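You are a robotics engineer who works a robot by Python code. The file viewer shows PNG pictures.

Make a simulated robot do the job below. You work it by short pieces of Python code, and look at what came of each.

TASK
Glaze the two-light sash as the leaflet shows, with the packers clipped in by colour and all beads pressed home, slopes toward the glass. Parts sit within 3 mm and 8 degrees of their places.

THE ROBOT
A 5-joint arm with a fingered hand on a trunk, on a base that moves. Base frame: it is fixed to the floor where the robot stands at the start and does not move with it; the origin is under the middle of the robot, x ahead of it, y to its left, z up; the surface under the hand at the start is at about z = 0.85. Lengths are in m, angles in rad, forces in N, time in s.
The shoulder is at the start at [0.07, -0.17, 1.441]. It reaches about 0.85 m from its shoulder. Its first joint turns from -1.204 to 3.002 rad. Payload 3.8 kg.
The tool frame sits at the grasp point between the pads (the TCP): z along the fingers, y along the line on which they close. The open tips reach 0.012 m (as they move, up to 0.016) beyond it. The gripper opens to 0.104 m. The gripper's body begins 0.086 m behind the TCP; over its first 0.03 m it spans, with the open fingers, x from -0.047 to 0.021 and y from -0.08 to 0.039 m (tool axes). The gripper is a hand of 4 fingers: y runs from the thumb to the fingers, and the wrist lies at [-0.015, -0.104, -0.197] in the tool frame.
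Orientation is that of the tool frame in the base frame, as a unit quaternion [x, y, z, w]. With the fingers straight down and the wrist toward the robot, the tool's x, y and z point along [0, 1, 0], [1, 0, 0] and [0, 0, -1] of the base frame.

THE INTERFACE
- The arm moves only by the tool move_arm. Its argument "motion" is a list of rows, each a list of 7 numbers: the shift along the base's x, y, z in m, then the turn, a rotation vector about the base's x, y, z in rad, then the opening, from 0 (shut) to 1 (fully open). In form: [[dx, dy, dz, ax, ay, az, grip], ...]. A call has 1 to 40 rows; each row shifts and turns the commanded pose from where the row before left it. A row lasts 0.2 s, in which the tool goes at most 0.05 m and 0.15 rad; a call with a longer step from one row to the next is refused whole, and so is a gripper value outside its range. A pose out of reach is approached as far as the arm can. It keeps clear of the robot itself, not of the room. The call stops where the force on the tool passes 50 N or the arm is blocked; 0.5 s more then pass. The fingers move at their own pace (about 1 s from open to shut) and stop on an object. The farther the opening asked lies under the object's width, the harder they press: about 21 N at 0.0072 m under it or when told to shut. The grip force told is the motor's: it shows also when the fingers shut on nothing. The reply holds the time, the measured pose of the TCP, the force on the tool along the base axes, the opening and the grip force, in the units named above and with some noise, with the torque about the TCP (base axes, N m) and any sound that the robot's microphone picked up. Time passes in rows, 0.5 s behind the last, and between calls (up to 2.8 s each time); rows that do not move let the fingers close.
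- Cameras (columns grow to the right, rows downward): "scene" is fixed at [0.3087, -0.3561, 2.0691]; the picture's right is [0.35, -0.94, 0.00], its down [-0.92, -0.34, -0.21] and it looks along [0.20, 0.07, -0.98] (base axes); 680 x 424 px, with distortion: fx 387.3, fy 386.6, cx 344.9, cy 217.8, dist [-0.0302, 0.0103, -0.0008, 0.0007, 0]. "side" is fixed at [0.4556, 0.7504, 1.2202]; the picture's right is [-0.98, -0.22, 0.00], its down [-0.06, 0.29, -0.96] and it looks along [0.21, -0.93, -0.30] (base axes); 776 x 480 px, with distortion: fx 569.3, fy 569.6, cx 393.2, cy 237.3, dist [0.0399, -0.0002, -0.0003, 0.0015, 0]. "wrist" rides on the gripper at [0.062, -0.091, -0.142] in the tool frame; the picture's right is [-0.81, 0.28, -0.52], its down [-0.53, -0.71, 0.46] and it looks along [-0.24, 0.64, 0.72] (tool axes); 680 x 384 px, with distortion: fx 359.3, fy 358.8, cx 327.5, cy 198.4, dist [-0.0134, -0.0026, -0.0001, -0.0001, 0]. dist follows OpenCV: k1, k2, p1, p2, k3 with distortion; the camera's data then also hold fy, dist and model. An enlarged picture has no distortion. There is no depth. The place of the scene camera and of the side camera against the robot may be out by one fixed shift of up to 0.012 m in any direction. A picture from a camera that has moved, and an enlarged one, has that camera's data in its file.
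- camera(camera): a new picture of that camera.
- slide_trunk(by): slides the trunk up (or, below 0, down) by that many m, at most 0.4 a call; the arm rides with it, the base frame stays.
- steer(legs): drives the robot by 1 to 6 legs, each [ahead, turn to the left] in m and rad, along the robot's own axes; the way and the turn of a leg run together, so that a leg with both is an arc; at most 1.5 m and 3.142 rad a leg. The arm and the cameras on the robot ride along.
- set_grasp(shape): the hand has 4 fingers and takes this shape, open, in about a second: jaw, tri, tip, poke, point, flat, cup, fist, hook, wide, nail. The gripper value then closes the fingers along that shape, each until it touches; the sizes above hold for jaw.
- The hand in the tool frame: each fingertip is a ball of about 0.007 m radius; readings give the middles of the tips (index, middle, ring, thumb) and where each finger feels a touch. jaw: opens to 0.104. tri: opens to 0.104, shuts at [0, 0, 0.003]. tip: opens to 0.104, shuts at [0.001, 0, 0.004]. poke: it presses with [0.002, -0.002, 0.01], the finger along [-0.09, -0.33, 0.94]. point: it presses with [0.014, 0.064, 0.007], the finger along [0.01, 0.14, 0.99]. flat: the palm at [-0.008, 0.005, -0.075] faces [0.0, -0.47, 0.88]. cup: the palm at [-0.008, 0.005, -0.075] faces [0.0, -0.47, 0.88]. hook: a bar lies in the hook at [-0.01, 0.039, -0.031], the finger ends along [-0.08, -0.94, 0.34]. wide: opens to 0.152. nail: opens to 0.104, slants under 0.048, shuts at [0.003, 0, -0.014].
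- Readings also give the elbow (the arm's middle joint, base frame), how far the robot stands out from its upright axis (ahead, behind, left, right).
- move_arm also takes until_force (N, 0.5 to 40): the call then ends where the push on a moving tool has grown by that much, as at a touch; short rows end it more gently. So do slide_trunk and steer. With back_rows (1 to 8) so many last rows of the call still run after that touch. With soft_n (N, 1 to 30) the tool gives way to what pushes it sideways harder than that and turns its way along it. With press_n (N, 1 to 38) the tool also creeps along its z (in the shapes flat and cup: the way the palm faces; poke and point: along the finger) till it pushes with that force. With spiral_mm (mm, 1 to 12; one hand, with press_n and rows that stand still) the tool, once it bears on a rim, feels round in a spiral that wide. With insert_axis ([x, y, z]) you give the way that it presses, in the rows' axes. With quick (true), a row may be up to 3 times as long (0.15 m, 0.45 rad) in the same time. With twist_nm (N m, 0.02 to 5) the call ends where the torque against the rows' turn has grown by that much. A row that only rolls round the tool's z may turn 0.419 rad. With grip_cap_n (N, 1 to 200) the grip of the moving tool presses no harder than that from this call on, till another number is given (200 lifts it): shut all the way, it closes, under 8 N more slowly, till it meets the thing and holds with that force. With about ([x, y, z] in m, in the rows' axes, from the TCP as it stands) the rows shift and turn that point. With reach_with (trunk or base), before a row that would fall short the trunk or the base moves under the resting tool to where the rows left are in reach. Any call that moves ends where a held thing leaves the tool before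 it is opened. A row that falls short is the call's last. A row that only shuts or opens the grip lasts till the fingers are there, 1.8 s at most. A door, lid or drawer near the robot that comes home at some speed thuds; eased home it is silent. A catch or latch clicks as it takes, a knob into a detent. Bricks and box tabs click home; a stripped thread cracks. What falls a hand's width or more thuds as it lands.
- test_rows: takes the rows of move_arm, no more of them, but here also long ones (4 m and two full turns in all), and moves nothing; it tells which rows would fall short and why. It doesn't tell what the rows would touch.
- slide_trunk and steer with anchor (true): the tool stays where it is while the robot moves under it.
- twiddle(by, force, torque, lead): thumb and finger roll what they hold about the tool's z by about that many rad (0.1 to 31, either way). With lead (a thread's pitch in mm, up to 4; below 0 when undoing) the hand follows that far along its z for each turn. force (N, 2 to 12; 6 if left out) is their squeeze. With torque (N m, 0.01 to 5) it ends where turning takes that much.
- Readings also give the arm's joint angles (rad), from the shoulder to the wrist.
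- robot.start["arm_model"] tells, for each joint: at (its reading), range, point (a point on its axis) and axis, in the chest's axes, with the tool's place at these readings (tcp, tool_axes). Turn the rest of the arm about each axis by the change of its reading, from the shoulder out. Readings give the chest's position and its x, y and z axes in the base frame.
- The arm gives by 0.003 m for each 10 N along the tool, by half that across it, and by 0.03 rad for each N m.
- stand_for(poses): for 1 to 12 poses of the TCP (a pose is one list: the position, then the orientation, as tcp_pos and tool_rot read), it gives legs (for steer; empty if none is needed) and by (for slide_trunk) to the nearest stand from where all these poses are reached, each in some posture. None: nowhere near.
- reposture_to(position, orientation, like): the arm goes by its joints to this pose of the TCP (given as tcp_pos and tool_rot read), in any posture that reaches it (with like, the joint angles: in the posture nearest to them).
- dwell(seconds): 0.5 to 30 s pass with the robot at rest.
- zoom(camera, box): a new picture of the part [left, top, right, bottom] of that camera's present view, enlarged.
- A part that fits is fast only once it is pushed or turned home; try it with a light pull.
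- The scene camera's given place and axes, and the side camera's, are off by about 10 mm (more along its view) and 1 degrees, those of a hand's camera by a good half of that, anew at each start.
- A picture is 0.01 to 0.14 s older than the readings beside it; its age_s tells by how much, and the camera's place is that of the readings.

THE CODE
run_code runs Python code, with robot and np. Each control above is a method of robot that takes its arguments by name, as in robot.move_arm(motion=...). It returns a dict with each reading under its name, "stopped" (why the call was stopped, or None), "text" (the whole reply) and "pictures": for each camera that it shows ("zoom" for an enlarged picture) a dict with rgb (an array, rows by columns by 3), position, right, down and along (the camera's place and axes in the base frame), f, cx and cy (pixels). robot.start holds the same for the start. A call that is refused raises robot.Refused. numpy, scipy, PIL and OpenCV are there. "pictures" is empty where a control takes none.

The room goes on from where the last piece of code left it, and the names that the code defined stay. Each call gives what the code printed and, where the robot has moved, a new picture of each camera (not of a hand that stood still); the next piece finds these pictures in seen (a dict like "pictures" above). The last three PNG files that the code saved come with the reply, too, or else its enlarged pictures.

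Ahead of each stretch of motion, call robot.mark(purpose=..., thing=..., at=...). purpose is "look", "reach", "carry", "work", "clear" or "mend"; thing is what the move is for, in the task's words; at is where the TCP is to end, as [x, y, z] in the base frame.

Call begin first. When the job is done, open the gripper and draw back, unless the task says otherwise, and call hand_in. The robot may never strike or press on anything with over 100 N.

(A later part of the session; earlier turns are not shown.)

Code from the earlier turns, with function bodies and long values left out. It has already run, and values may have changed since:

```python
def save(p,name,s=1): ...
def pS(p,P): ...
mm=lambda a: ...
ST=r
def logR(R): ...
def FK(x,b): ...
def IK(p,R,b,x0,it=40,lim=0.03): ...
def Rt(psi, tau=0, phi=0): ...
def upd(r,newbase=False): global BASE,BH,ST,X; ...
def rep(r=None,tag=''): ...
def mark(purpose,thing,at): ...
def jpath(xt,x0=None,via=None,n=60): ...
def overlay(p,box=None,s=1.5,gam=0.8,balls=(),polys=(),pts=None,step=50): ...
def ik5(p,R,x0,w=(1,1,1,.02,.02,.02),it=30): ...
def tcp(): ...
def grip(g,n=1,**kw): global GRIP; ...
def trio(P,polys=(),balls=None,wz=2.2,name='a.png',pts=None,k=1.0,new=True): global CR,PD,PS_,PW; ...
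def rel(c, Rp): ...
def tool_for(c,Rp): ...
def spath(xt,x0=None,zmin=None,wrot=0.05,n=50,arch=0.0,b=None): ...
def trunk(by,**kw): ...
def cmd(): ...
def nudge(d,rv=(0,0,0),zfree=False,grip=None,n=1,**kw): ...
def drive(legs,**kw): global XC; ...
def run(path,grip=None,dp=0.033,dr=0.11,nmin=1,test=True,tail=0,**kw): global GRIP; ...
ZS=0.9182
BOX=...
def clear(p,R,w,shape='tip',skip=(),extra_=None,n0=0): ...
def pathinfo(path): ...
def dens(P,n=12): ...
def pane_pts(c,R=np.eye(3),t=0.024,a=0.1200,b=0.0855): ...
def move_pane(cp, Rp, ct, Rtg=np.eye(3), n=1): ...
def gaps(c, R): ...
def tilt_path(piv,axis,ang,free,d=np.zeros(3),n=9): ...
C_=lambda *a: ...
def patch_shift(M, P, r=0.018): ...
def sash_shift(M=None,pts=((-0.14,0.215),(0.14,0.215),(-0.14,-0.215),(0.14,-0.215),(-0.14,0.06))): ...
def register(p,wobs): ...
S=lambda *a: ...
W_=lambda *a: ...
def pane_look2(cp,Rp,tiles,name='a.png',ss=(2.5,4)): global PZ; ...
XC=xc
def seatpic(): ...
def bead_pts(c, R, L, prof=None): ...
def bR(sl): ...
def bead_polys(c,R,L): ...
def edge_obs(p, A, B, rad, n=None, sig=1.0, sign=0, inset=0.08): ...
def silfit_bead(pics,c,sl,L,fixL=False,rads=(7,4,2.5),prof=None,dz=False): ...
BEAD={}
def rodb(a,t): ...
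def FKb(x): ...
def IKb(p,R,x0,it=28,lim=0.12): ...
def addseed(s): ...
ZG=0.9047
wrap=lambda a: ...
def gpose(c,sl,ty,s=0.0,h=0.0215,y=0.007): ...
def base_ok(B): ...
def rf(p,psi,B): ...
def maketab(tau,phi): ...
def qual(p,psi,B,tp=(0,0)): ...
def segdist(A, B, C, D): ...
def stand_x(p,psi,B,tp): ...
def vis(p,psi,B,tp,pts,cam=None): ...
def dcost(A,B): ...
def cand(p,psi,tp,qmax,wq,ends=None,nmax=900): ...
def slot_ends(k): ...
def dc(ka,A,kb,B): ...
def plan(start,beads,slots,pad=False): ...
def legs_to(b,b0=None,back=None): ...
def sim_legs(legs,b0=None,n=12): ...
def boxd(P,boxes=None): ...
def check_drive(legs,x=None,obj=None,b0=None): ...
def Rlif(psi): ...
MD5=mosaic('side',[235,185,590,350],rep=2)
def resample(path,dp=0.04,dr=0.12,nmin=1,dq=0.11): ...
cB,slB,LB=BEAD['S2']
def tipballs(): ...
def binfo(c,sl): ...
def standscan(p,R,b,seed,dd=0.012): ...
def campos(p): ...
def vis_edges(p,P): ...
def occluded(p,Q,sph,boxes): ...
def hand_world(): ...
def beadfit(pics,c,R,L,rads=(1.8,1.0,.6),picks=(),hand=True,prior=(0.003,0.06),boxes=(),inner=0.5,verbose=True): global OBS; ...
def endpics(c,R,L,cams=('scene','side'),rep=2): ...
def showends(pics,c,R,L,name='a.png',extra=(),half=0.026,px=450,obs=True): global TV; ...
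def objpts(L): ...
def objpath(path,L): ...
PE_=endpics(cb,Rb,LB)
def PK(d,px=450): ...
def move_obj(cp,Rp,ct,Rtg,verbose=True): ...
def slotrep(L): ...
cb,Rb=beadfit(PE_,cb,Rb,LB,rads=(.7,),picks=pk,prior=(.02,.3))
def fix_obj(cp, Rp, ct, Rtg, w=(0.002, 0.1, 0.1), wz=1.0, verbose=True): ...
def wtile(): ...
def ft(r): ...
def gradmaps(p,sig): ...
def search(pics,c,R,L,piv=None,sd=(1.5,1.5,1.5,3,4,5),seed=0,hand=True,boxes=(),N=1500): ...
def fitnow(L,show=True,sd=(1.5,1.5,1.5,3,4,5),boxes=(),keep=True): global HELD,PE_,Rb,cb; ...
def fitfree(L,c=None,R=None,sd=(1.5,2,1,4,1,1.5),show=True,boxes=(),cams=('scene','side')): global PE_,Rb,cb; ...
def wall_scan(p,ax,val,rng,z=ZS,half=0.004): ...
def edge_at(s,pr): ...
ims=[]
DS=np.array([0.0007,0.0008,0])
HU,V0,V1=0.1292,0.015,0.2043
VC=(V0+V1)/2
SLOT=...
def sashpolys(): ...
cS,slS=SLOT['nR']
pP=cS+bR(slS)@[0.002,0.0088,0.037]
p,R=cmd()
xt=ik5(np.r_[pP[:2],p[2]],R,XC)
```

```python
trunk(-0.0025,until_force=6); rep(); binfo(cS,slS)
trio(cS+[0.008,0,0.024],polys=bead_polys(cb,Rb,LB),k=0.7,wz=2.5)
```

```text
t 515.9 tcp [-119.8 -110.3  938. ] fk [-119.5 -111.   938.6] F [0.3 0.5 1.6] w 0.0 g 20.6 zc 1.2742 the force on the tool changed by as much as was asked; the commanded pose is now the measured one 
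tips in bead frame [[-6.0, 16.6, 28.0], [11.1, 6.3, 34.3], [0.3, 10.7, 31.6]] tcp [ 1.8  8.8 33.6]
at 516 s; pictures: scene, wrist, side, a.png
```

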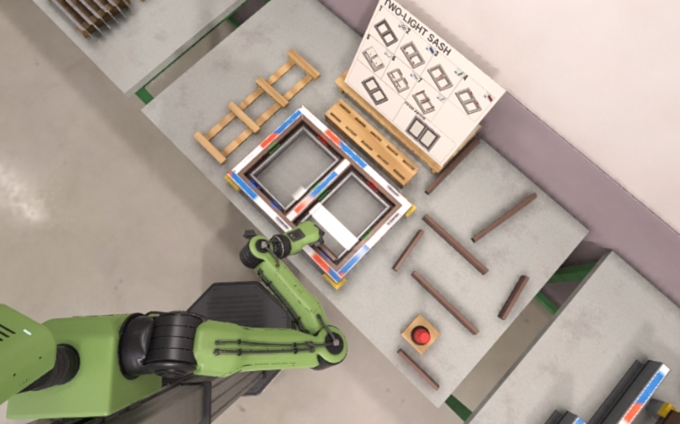

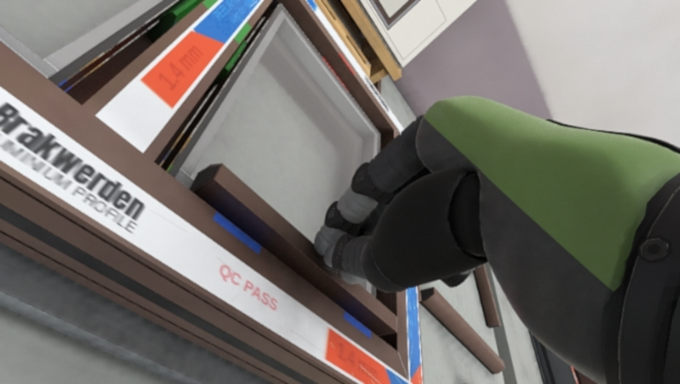

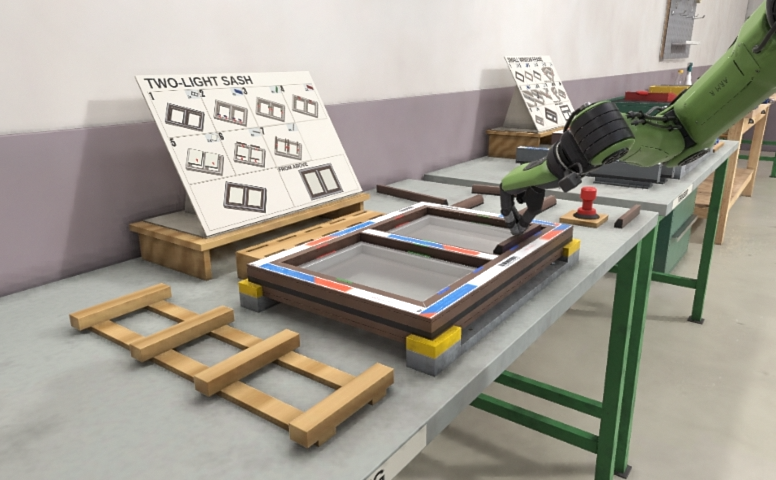

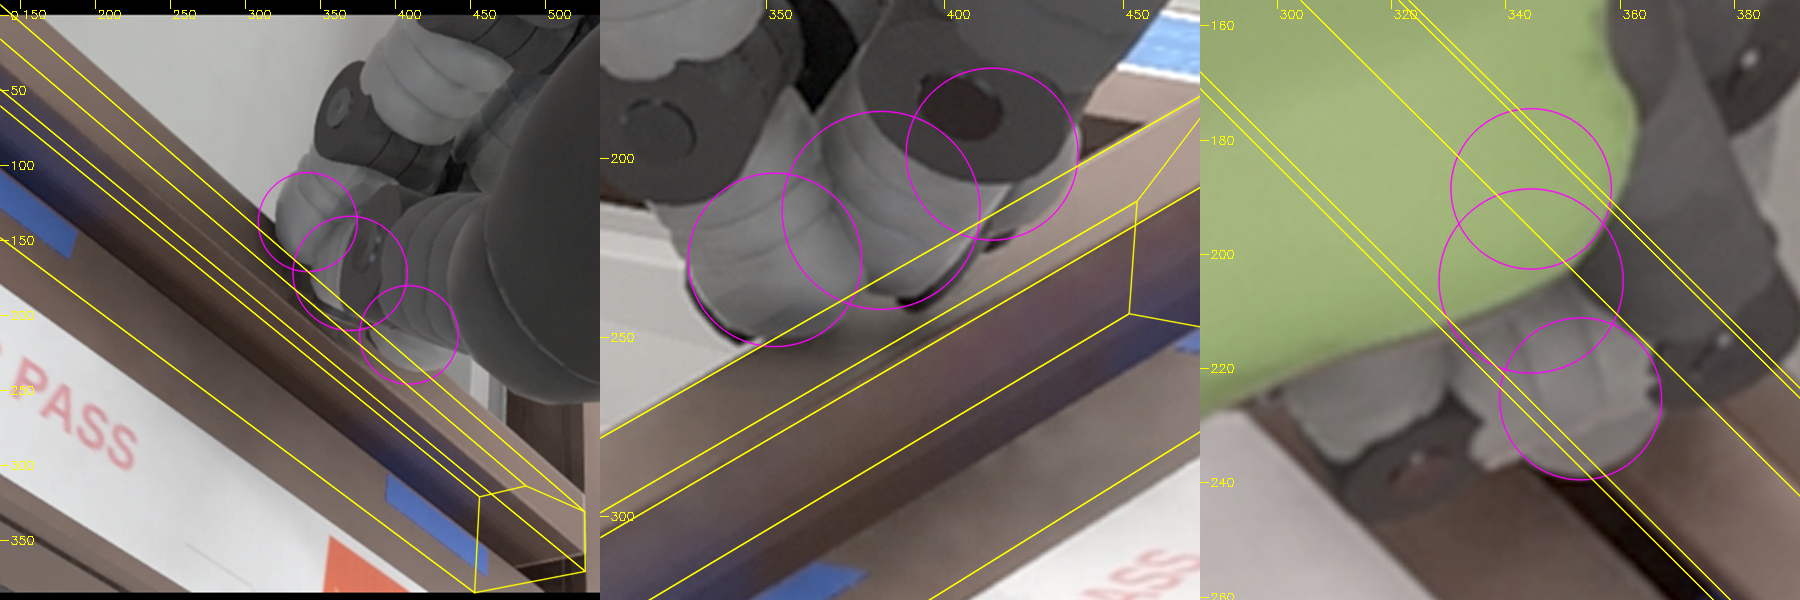

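```python
nudge(bR(slS)@[-0.0028,-0.0032,-0.0005],n=2); rep(); binfo(cS,slS)
fitfree(LB,cb+bR(slS)@[-.002,-.002,0],Rb,sd=(1.5,1.5,.5,3,.4,.8))
```

```text
>> heard: snap
 t 516.7 tcp [-122.3 -108.4  937.4] fk [-122.9 -108.4  938.4] F [0.6 1.3 4.5] w 0.0 g 21.2 zc 1.2739  {'heard': 'snap'}
tips in bead frame [[-8.0, 14.1, 27.5], [9.1, 3.7, 33.7], [-1.7, 8.2, 31.0]] tcp [-0.5  5.9 33.2]
search 0.71 [-0.5 -0.7 -0.1] [-2.2  0.1  0. ]
fit n 296 med 0.13 c [-127.2 -109.2  905.7] shift [ 0.1 -0.1  0.2] turn(bead axes) [-0.76  0.02 -0.1 ]
roll,pitch,yaw [-2.66 -0.24 -0.5 ] back foot ends (along,off wall,up) [[-75.2, 1.9, 0.7], [76.0, 0.6, 1.3]] centre [0.4 1.3 1. ]
at 517 s; pictures: scene, wrist, side, a.png
```

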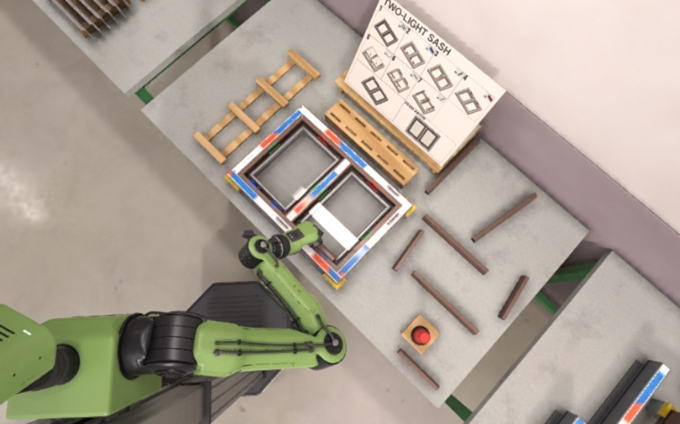

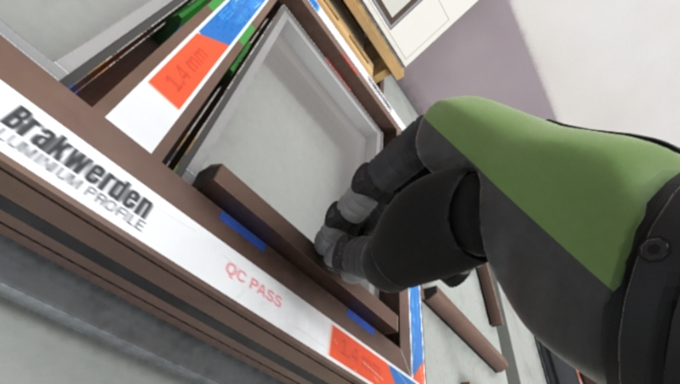

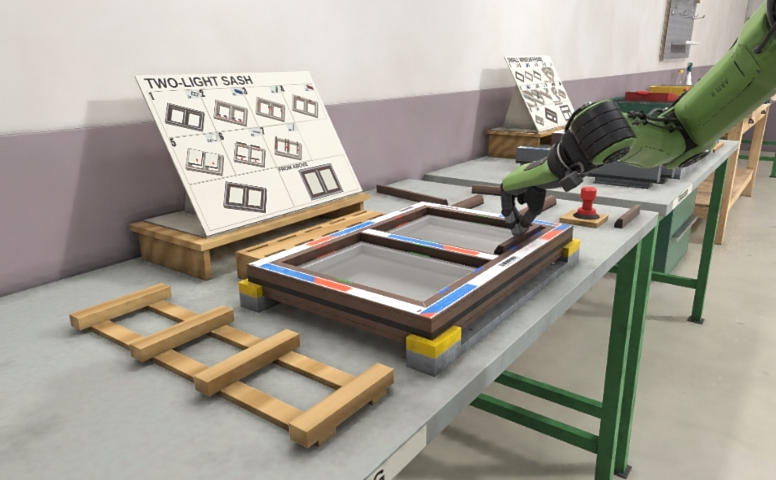

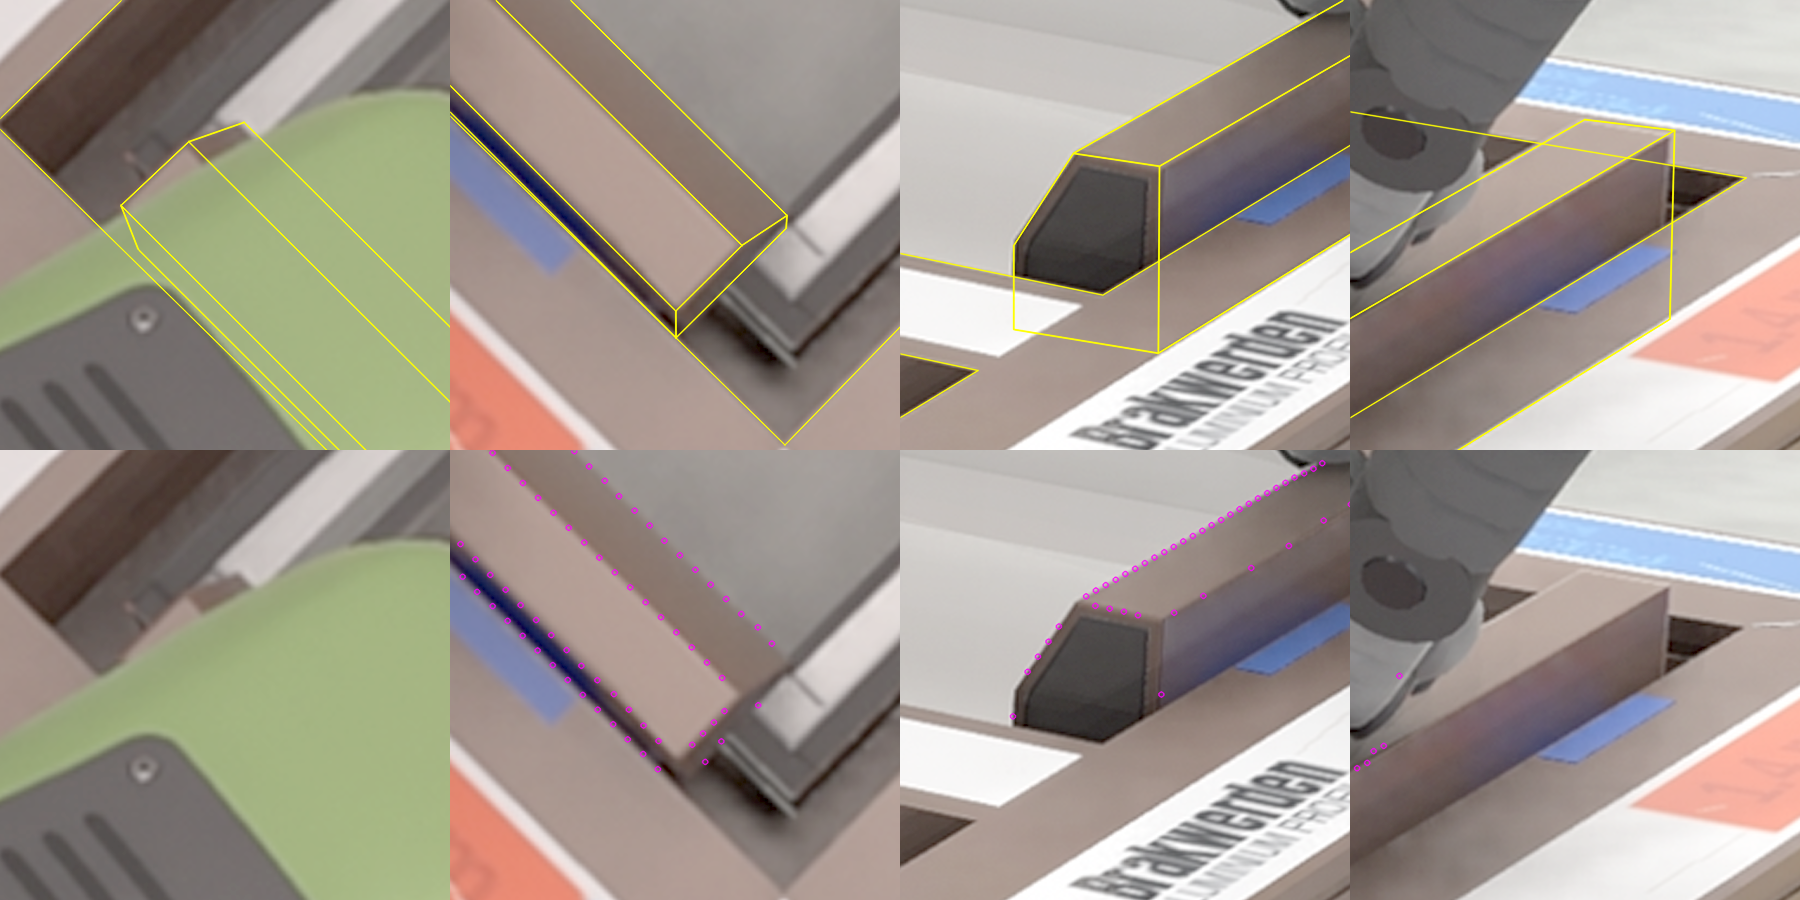

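```python
cB,slB,LB=BEAD['S4']; pG,psiG=gpose(cB,slB,'F',s=0.004,h=0.0125,y=0.009); RG=Rt(psiG); print(mm(pG))
for th in(15,20,25,30):
    xt=standscan(pG,RG,[BASE[0],BASE[1],th],[-0.88,1.22,1.01,0.34,1.5,1.38])
mark('clear','short bead',tcp()+[0,0,0.06])
print(XC)
b2=np.r_[BASE[:2],np.radians(25)]; xt=IK(pG,RG,b2,np.array([-0.88,1.22,1.01,0.34,1.5,1.38]))[0]
for zc in(1.40,1.42,1.44,1.46):
    x0=XC.copy(); x0[5]=zc; path=spath(xt,x0,zmin=0.96,b=b2); P=np.array([FK(x,b2)[0] for x in path]); print(zc,mm(P[::7]).tolist(),len(resample(path,.033,.11)))
```

```text
[-173.9 -585.7  862.5]
[-0.644 -0.049 15.   ] [-0.93  1.48  1.23  0.18  1.69  1.31] [(1.313, 0.9), (1.323, 0.9), (1.303, 0.9), (1.308, 0.9), (1.317, 0.9)]
[-0.644 -0.049 20.   ] [-0.91  1.35  1.13  0.23  1.62  1.34] [(1.34, 0.9), (1.35, 0.9), (1.33, 1.0), (1.334, 1.0), (1.345, 0.9)]
[-0.644 -0.049 25.   ] [-0.88  1.23  1.01  0.3   1.57  1.36] [(1.365, 1.0), (1.375, 1.0), (1.355, 1.0), (1.358, 1.1), (1.371, 1.0)]
[-0.644 -0.049 30.   ] [-0.84  1.12  0.85  0.38  1.52  1.39] [(1.387, 1.1), (1.397, 1.1), (1.376, 1.1), (1.378, 1.1), (1.395, 1.1)]
[-0.3531  0.9409  2.4185 -1.9291  1.1992  1.2742]
1.4 [[-182.7, -298.9, 1064.0], [-166.2, -347.2, 1013.8], [-187.1, -367.5, 986.5], [-189.7, -399.3, 971.9], [-154.4, -448.5, 961.7], [-90.5, -500.4, 960.1], [-59.7, -554.2, 967.9], [-173.9, -585.7, 897.5]] 24
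1.42 [[-182.7, -298.9, 1084.0], [-174.4, -342.2, 1035.4], [-186.1, -370.1, 1004.8], [-181.2, -406.8, 984.1], [-152.0, -452.5, 967.3], [-110.4, -499.9, 959.3], [-95.8, -551.1, 964.2], [-173.9, -585.7, 917.5]] 23
1.44 [[-182.7, -298.9, 1104.0], [-180.9, -338.4, 1060.8], [-183.5, -372.5, 1022.8], [-174.9, -412.7, 991.7], [-155.3, -456.7, 968.9], [-134.2, -502.3, 959.4], [-131.0, -550.7, 962.5], [-173.9, -585.7, 937.5]] 22
1.46 [[-182.7, -298.9, 1124.0], [-181.7, -337.3, 1086.3], [-180.1, -373.9, 1043.5], [-174.8, -414.7, 1004.3], [-167.3, -458.4, 975.5], [-161.9, -503.0, 961.5], [-163.3, -546.4, 960.1], [-173.9, -585.7, 957.5]] 22
at 517 s; pictures: none, as the robot has not moved
```

```python
trunk(1.47-XC[5])
mark('reach','short bead',pG)
drive([[0,np.radians(25)-BASE[2]]])
xt=IK(pG,RG,BASE,xt)[0]; path=spath(xt,XC,zmin=0.962); print(pathinfo(path))
run(path,grip=0.35); rep()
fitfree(0.1515,cS+bR(slS)@[0,.001,0],bR(slS),sd=(.7,.7,.5,1,.3,.4))
print(clear(pG,RG,0.036,'jaw',skip=('table',),extra_={'pad':np.array([[-0.142,-0.564,.85],[-0.055,-0.477,.8635]])}))
```

```text
base [-0.6451 -0.049 ] 24.26
 t 521.2 tcp [-186.8 -305.1 1132.7] fk [-186.4 -304.8 1133.3] F [0.3 0.5 0.7] w 0.0 g 20.8 zc 1.4693  
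{'zmin': 0.965, 'zmax': 1.133, 'end': [-173.9, -585.7, 971.1], 'clear': 0.188, 'tilt': 21.4, 'jump': 0.052}
   band -4.0..1.0 mm
 t 527.5 tcp [-173.  -585.1  969.5] fk [-173.4 -585.9  970.4] F [ 0.1 -0.8  0. ] w 0.0355 g 0.1 zc 1.4687  
search 0.816 [-0.   0.3  0.4] [ 1.8 -0.2 -0.2]
fit n 528 med 0.18 c [-126.1 -108.9  904.9] shift [ 1.1 -0.1 -0.2] turn(bead axes) [ 2.92 -0.12  0.03]
roll,pitch,yaw [ 4.74 -0.32 -0.14] back foot ends (along,off wall,up) [[-75.7, 2.6, -0.2], [75.8, 2.2, 0.6]] centre [0.  2.4 0.2]
[('pad', (9.0, 1)), ('lifter', (17.3, 4)), ('near', (291.6, 50))]
at 528 s; pictures: scene, wrist, side, a.png
```

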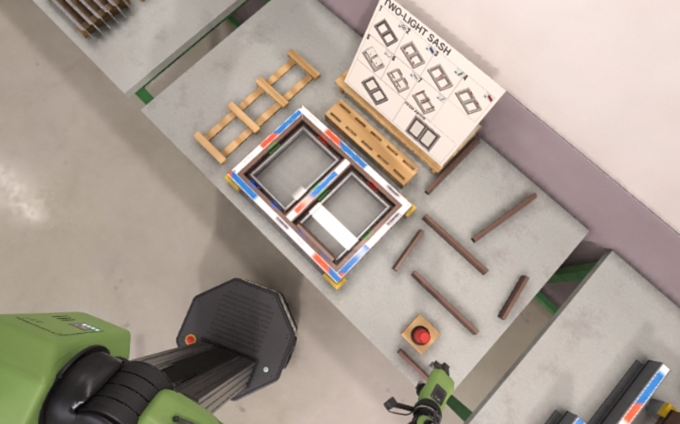

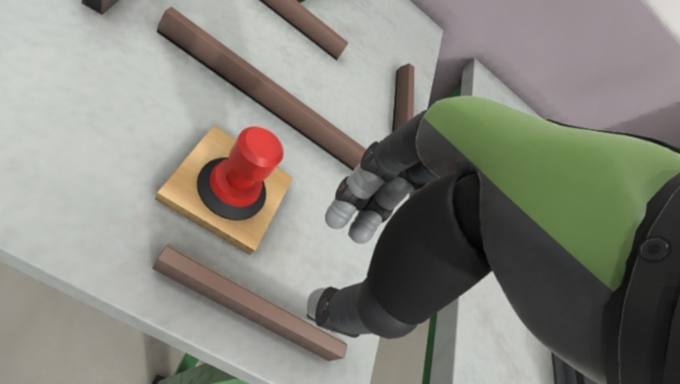

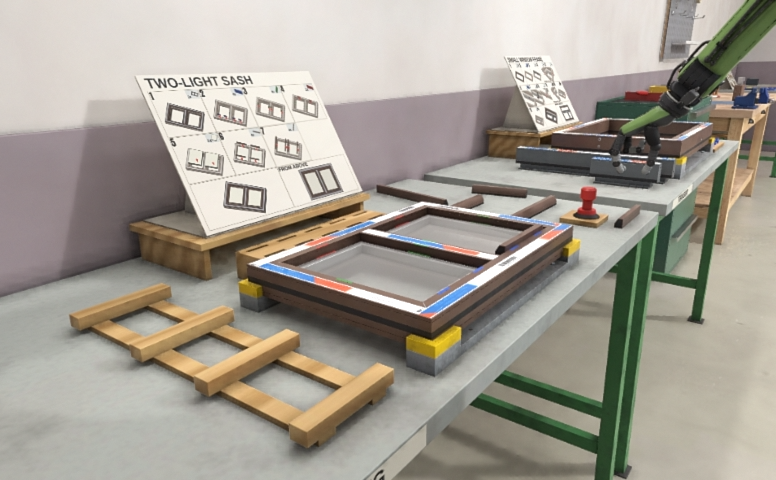

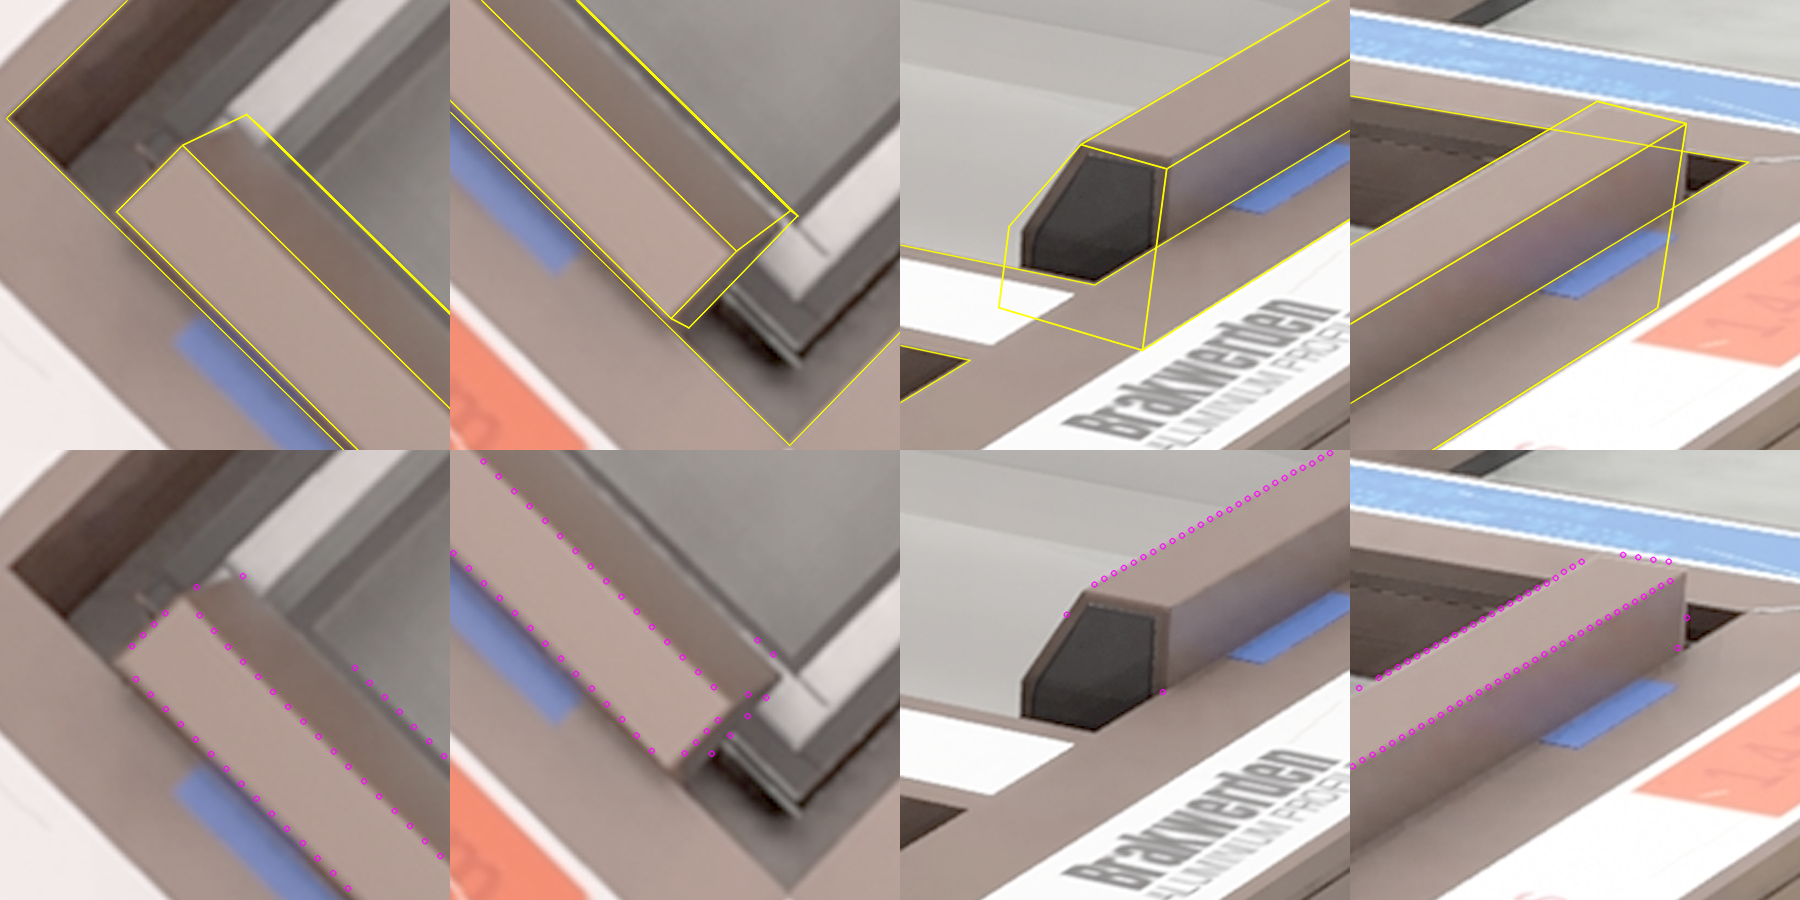

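```python
showends(PE_,cS+bR(slS)@[0,.0003,0.0003],bR(slS),0.1515,'b.png',extra=sashpolys(),obs=False)
trunk(xt[5]+0.024-XC[5]); rep(); binfo(cB,slB)
trio(pG,polys=bead_polys(cB,bR(slB),LB),k=1.3,wz=1.6)
```

```text
t 529.0 tcp [-173.5 -585.7  887.6] fk [-173.7 -585.7  886.9] F [-0.2  0.5  0.3] w 0.0355 g 0.1 zc 1.3856  
tips in bead frame [[-5.3, 34.9, 33.4], [13.8, 35.0, 33.4], [4.2, -16.7, 34.6]] tcp [ 4.1  9.3 37.3]
at 529 s; pictures: scene, wrist, side, b.png, a.png
```

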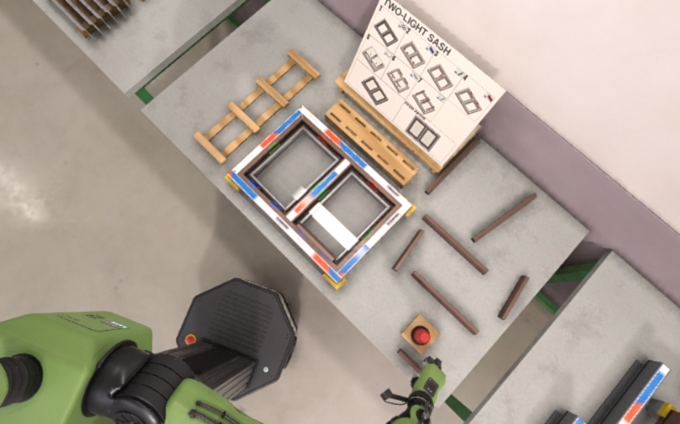

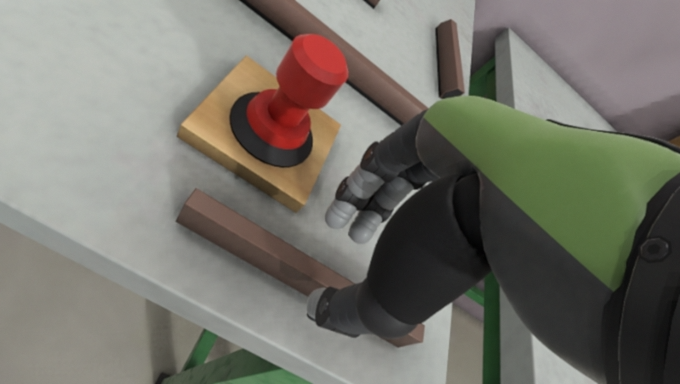

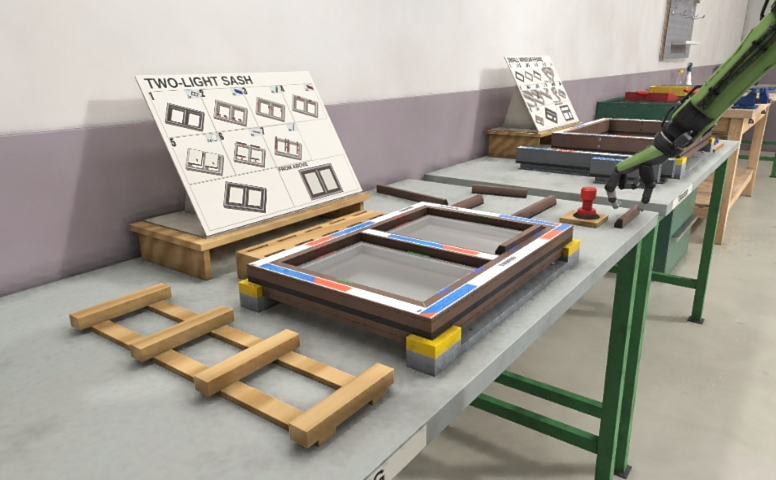

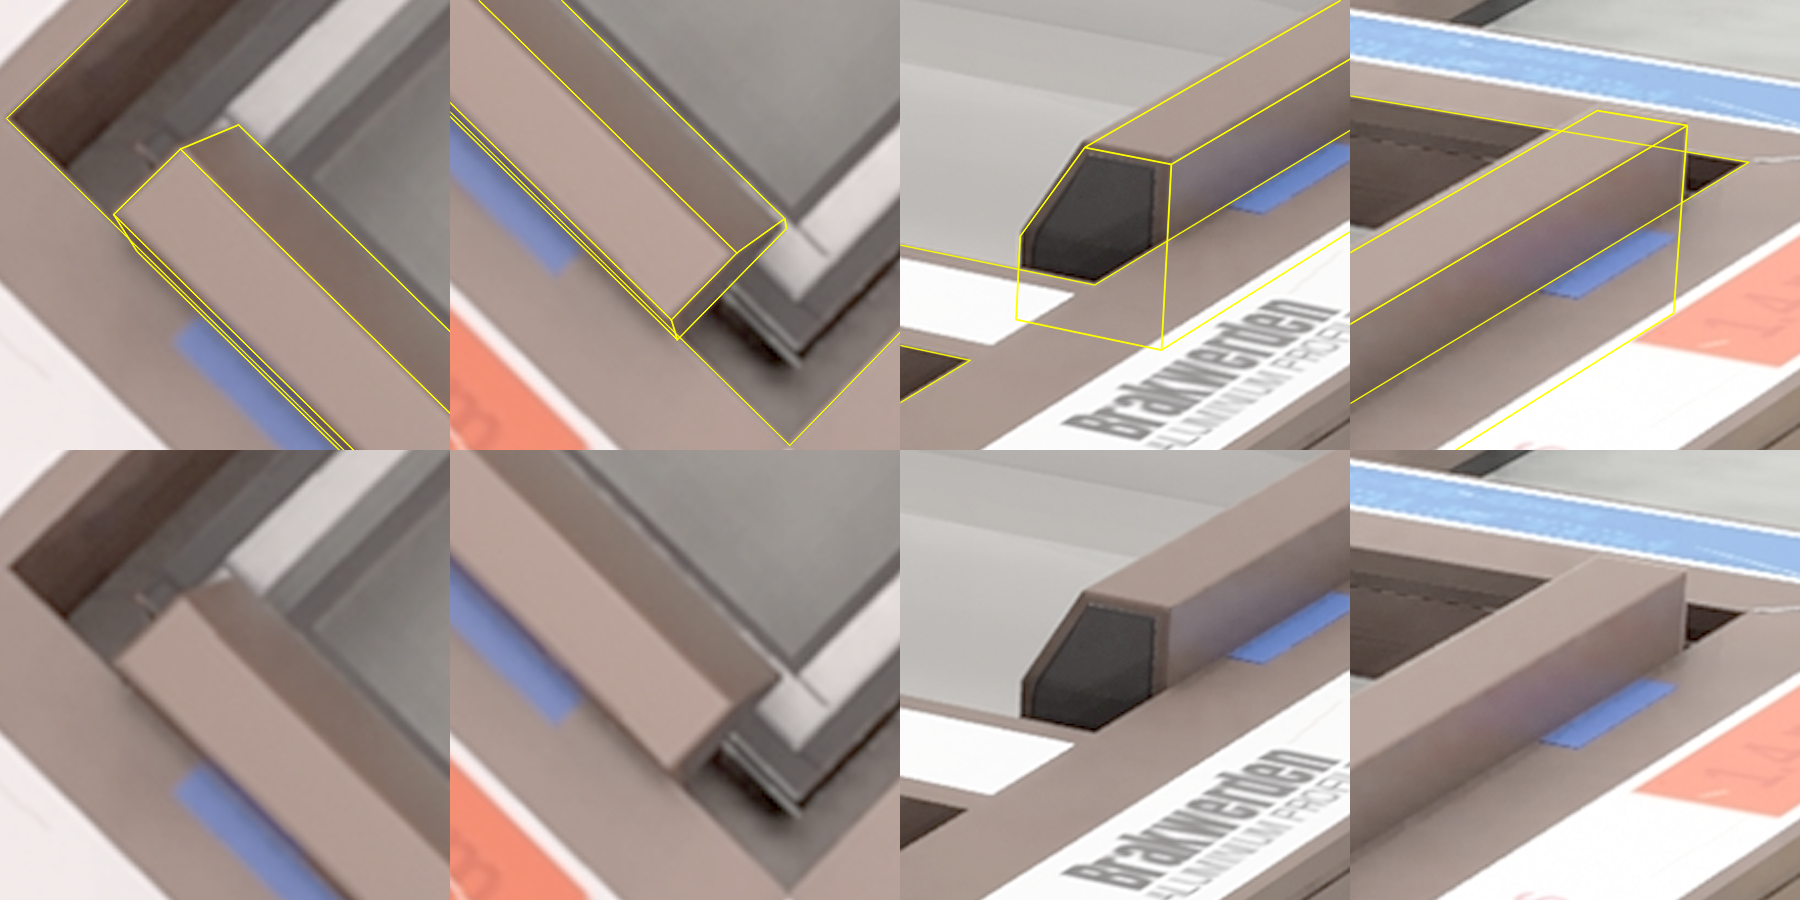

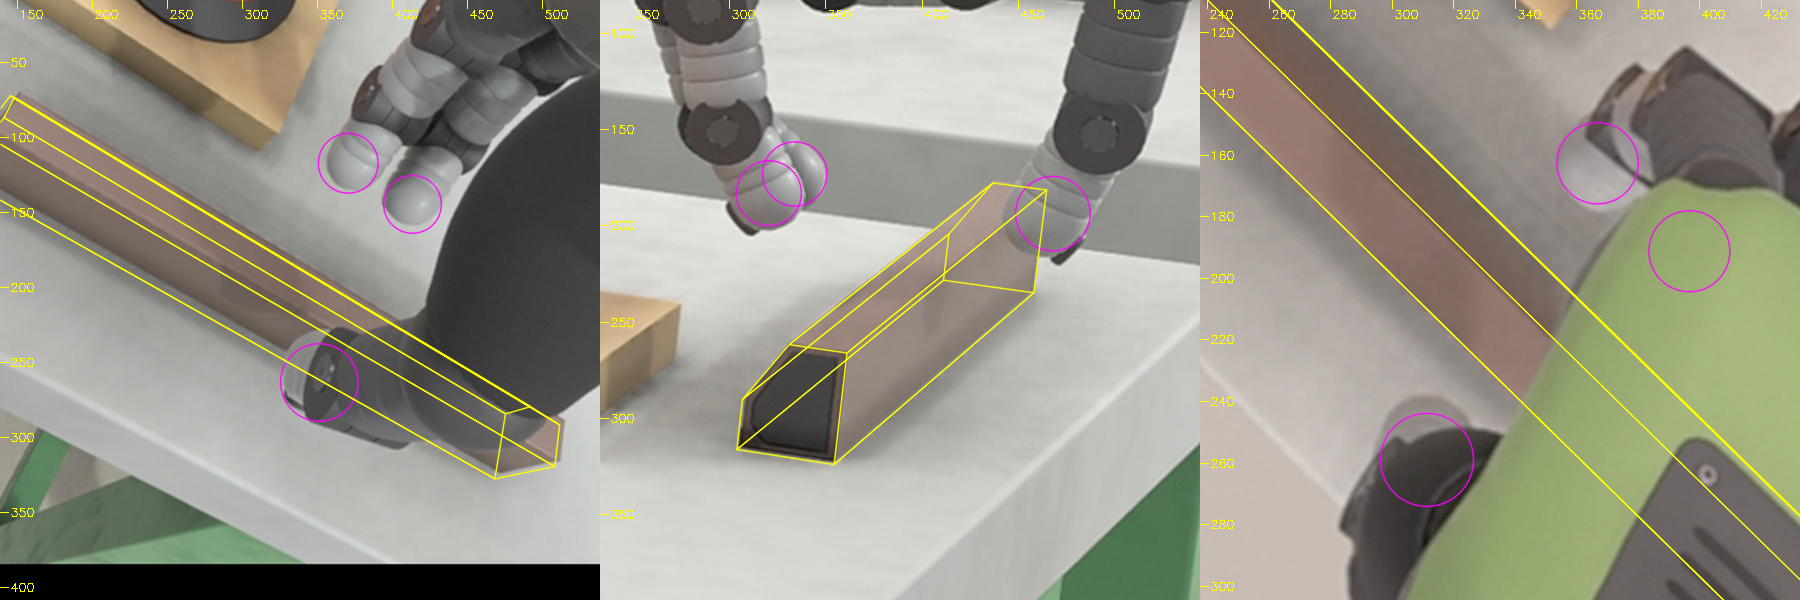

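```python
trunk(-0.0245,until_force=4); rep(); binfo(cB,slB)
grip(0.0,n=2,grip_cap_n=8); rep(); binfo(cB,slB)
HELD=rel(cB,bR(slB)); print(mm(HELD[0]))
cS,slS=SLOT['nL']; pT,RT=tool_for(cS+bR(slS)@[0,0.002,0],bR(slS))
for b in([BASE[0],BASE[1],60],[BASE[0],BASE[1],65],[BASE[0],BASE[1],70],[BASE[0],BASE[1],75]):
    xt=standscan(pT,RT,b,[-0.38,0.71,1.85,-1.34,1.54,1.44])
trio(pG,polys=bead_polys(cB,bR(slB),LB),k=1.3,wz=1.6)
```

```text
t 531.0 tcp [-174.3 -584.8  863.3] fk [-173.1 -585.5  863.2] F [ 0.6  0.4 -0.4] w 0.0356 g 0.1 zc 1.3622  
tips in bead frame [[-6.2, 34.0, 9.2], [12.9, 34.2, 9.1], [3.2, -17.5, 10.2]] tcp [ 3.5  9.2 13.3]
 t 531.9 tcp [-174.6 -584.7  863.5] fk [-174.  -585.3  863.1] F [ 0.2 -0.2  0.8] w 0.0157 g 0.0 zc 1.3626  {'touch': [[0.0071, 0.01, 0.0056], [-0.0093, 0.0082, 0.0042], None, [0.0029, -0.0179, 0.0095]]}
tips in bead frame [[-6.0, 22.0, 9.5], [12.0, 22.4, 10.1], [2.5, -8.8, 10.6]] tcp [ 3.3  8.6 13.3]
[ 3.3 -8.6 13.3]
[-0.645 -0.049 60.   ] [-0.13  0.6   2.1  -1.69  1.22  1.33] [(1.333, 2.1), (1.317, 2.2), (1.349, 1.9), (1.351, 1.8), (1.313, 2.4)]
[-0.645 -0.049 65.   ] [-0.27  0.66  1.99 -1.52  1.39  1.39] [(1.387, 1.5), (1.373, 1.6), (1.401, 1.4), (1.398, 1.4), (1.375, 1.6)]
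[-0.645 -0.049 70.   ] [-0.38  0.7   1.89 -1.39  1.54  1.43] [(1.427, 1.2), (1.414, 1.3), (1.439, 1.2), (1.433, 1.2), (1.419, 1.3)]
[-0.645 -0.049 75.   ] [-0.47  0.74  1.81 -1.28  1.68  1.46] [(1.457, 1.1), (1.445, 1.1), (1.469, 1.0), (1.46, 1.0), (1.453, 1.1)]
at 532 s; pictures: scene, wrist, side, a.png
```

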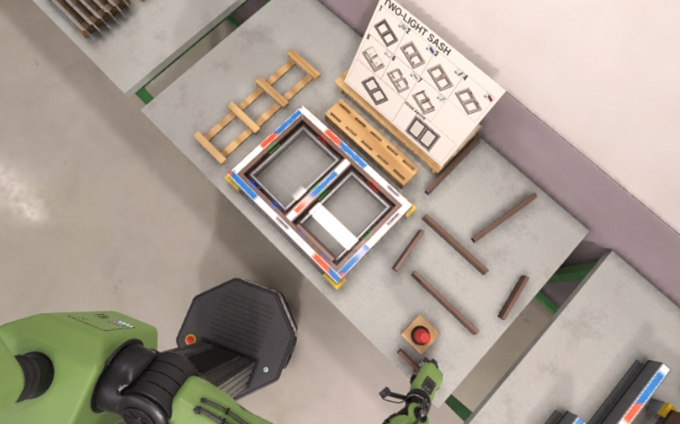

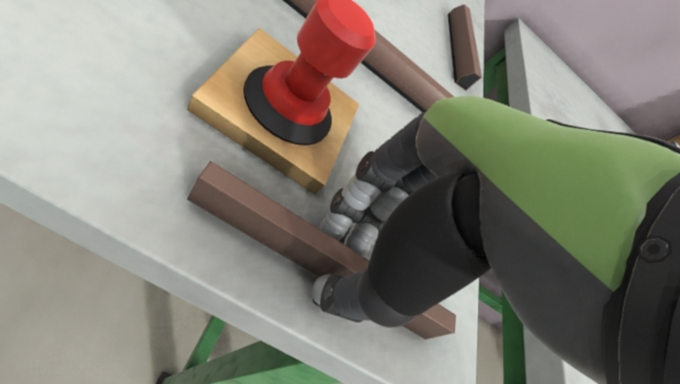

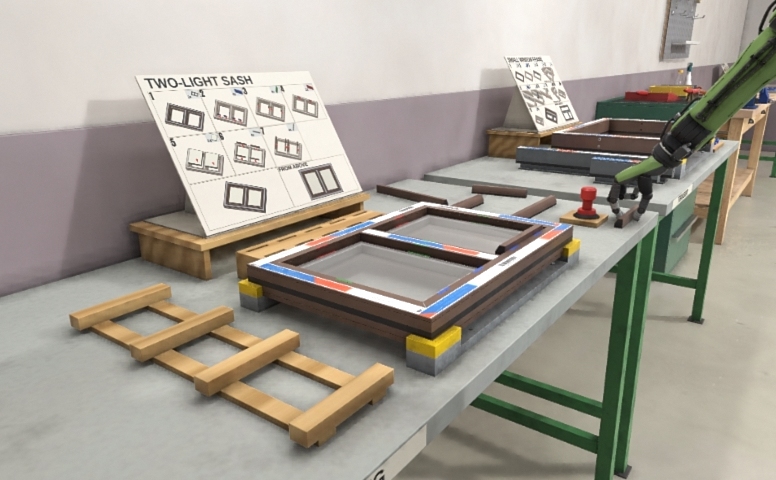

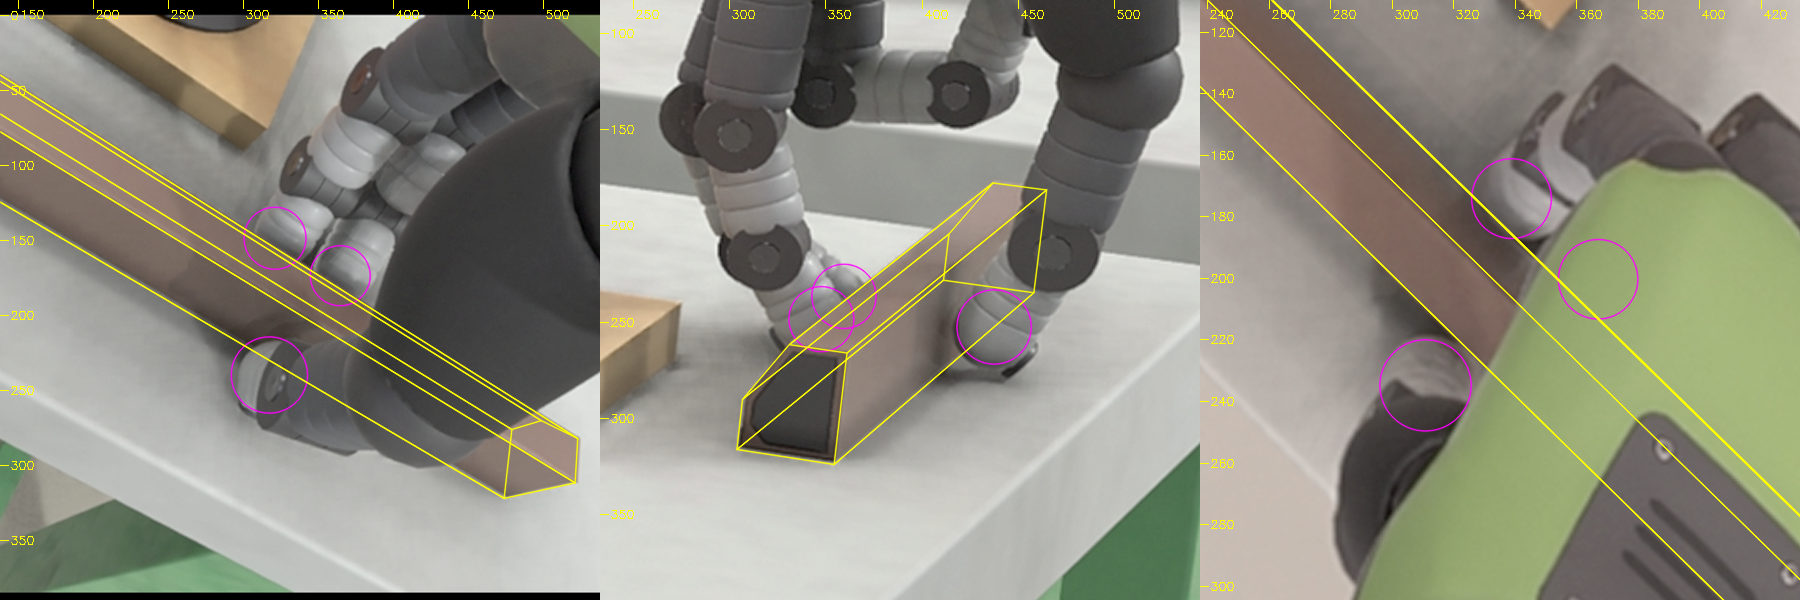

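```python
grip(0.0,n=3); rep(); binfo(cB,slB)
```

```text
t 533.0 tcp [-174.5 -584.7  863.1] fk [-174.  -584.9  862.7] F [-0.4  0.2 -0.2] w 0.0144 g 8.0 zc 1.3626  {'touch': [[0.0086, 0.0078, 0.0039], [-0.0087, 0.0069, 0.0045], None, [-0.0001, -0.0108, 0.0028]]}
tips in bead frame [[-5.9, 20.6, 8.8], [12.7, 21.1, 9.0], [2.6, -7.7, 10.4]] tcp [ 3.2  8.7 12.9]
at 533 s; pictures: scene, wrist, side
```

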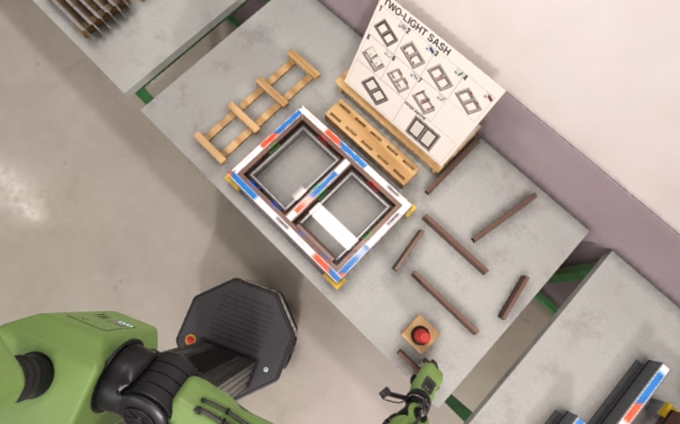

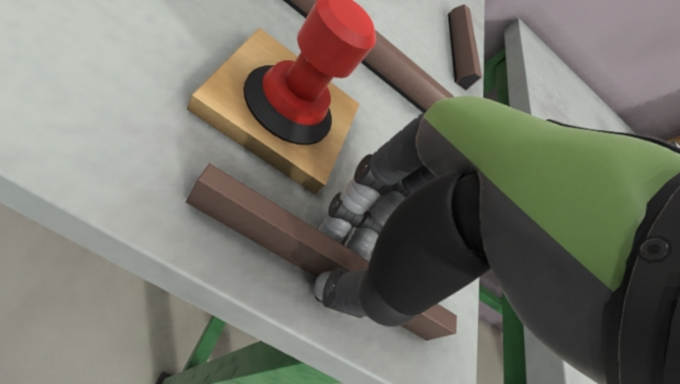

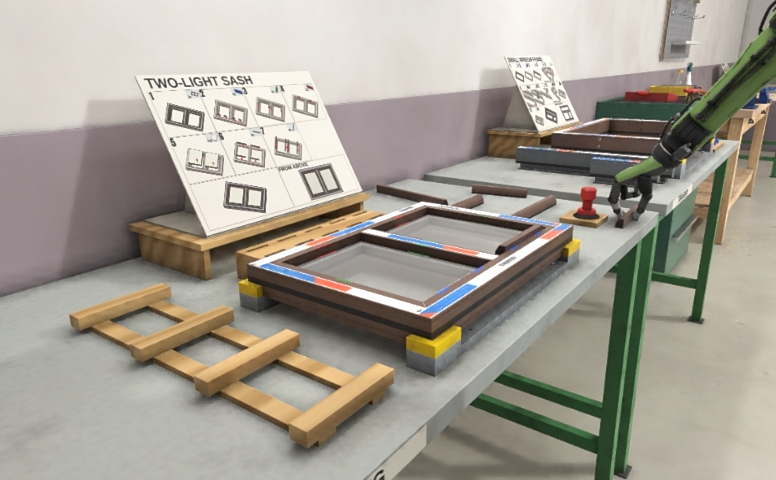

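```python
HELD=rel(cB-[0.001,0,0],bR(slB)); pT,RT=tool_for(cS+bR(slS)@[0,0.002,0],bR(slS))
mark('carry','short bead',pT+[0,0,0.011])
trunk(1.483-XC[5]); rep()
lg=[[0,np.radians(67.5)-BASE[2]]]; check_drive(lg,obj=objpts(LB))
drive(lg)
fitnow(LB,sd=(1,1,1,2,2,3)); ft(ST)
```

```text
t 535.0 tcp [-172.9 -585.9  982. ] fk [-173.5 -585.5  982.4] F [-0.8 -1.2  0.2] w 0.0144 g 7.9 zc 1.4806  {'touch': [[0.0086, 0.0065, 0.0038], [-0.0096, 0.0069, 0.0041], None, [-0.0006, -0.0098, 0.0031]]}
legs [[0.0, 43.2]] end [-0.645 -0.049] 67.5 arm 0.196 base 0.282 obj 0.042 umax 0.122 tcp [  66.1 -117.2  983.4]
base [-0.6445 -0.0489] 67.5
 t 537.8 tcp [  67.1 -116.4  983.3] fk [  66.4 -116.7  984. ] F [ 0.1 -0.2 -0.4] w 0.0144 g 8.6 zc 1.4838  {'touch': [[0.0094, 0.0071, 0.0049], [-0.0091, 0.007, 0.0042], None, [0.0005, -0.0099, 0.0032]]}
search 0.756 [-0.6 -0.5  1.2] [0.6 0.2 0.6]
fit n 504 med 0.07 c [  56.9 -120.9  971.9] shift [-0.2 -0.1  0.1] turn(bead axes) [-0.48  0.   -0.08]
roll,pitch,yaw [ 0.38  0.39 44.37] back foot ends (along,off wall,up) [[177.2, 132.4, 67.5], [285.5, 238.4, 66.9]] centre [231.3 185.4  67.2]
537.8 [[9.0, 12.2, 4.3], [-8.6, 11.7, 3.2], [0.4, -16.1, 2.7]] 0.0144 8.6
at 538 s; pictures: scene, wrist, side, a.png
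```

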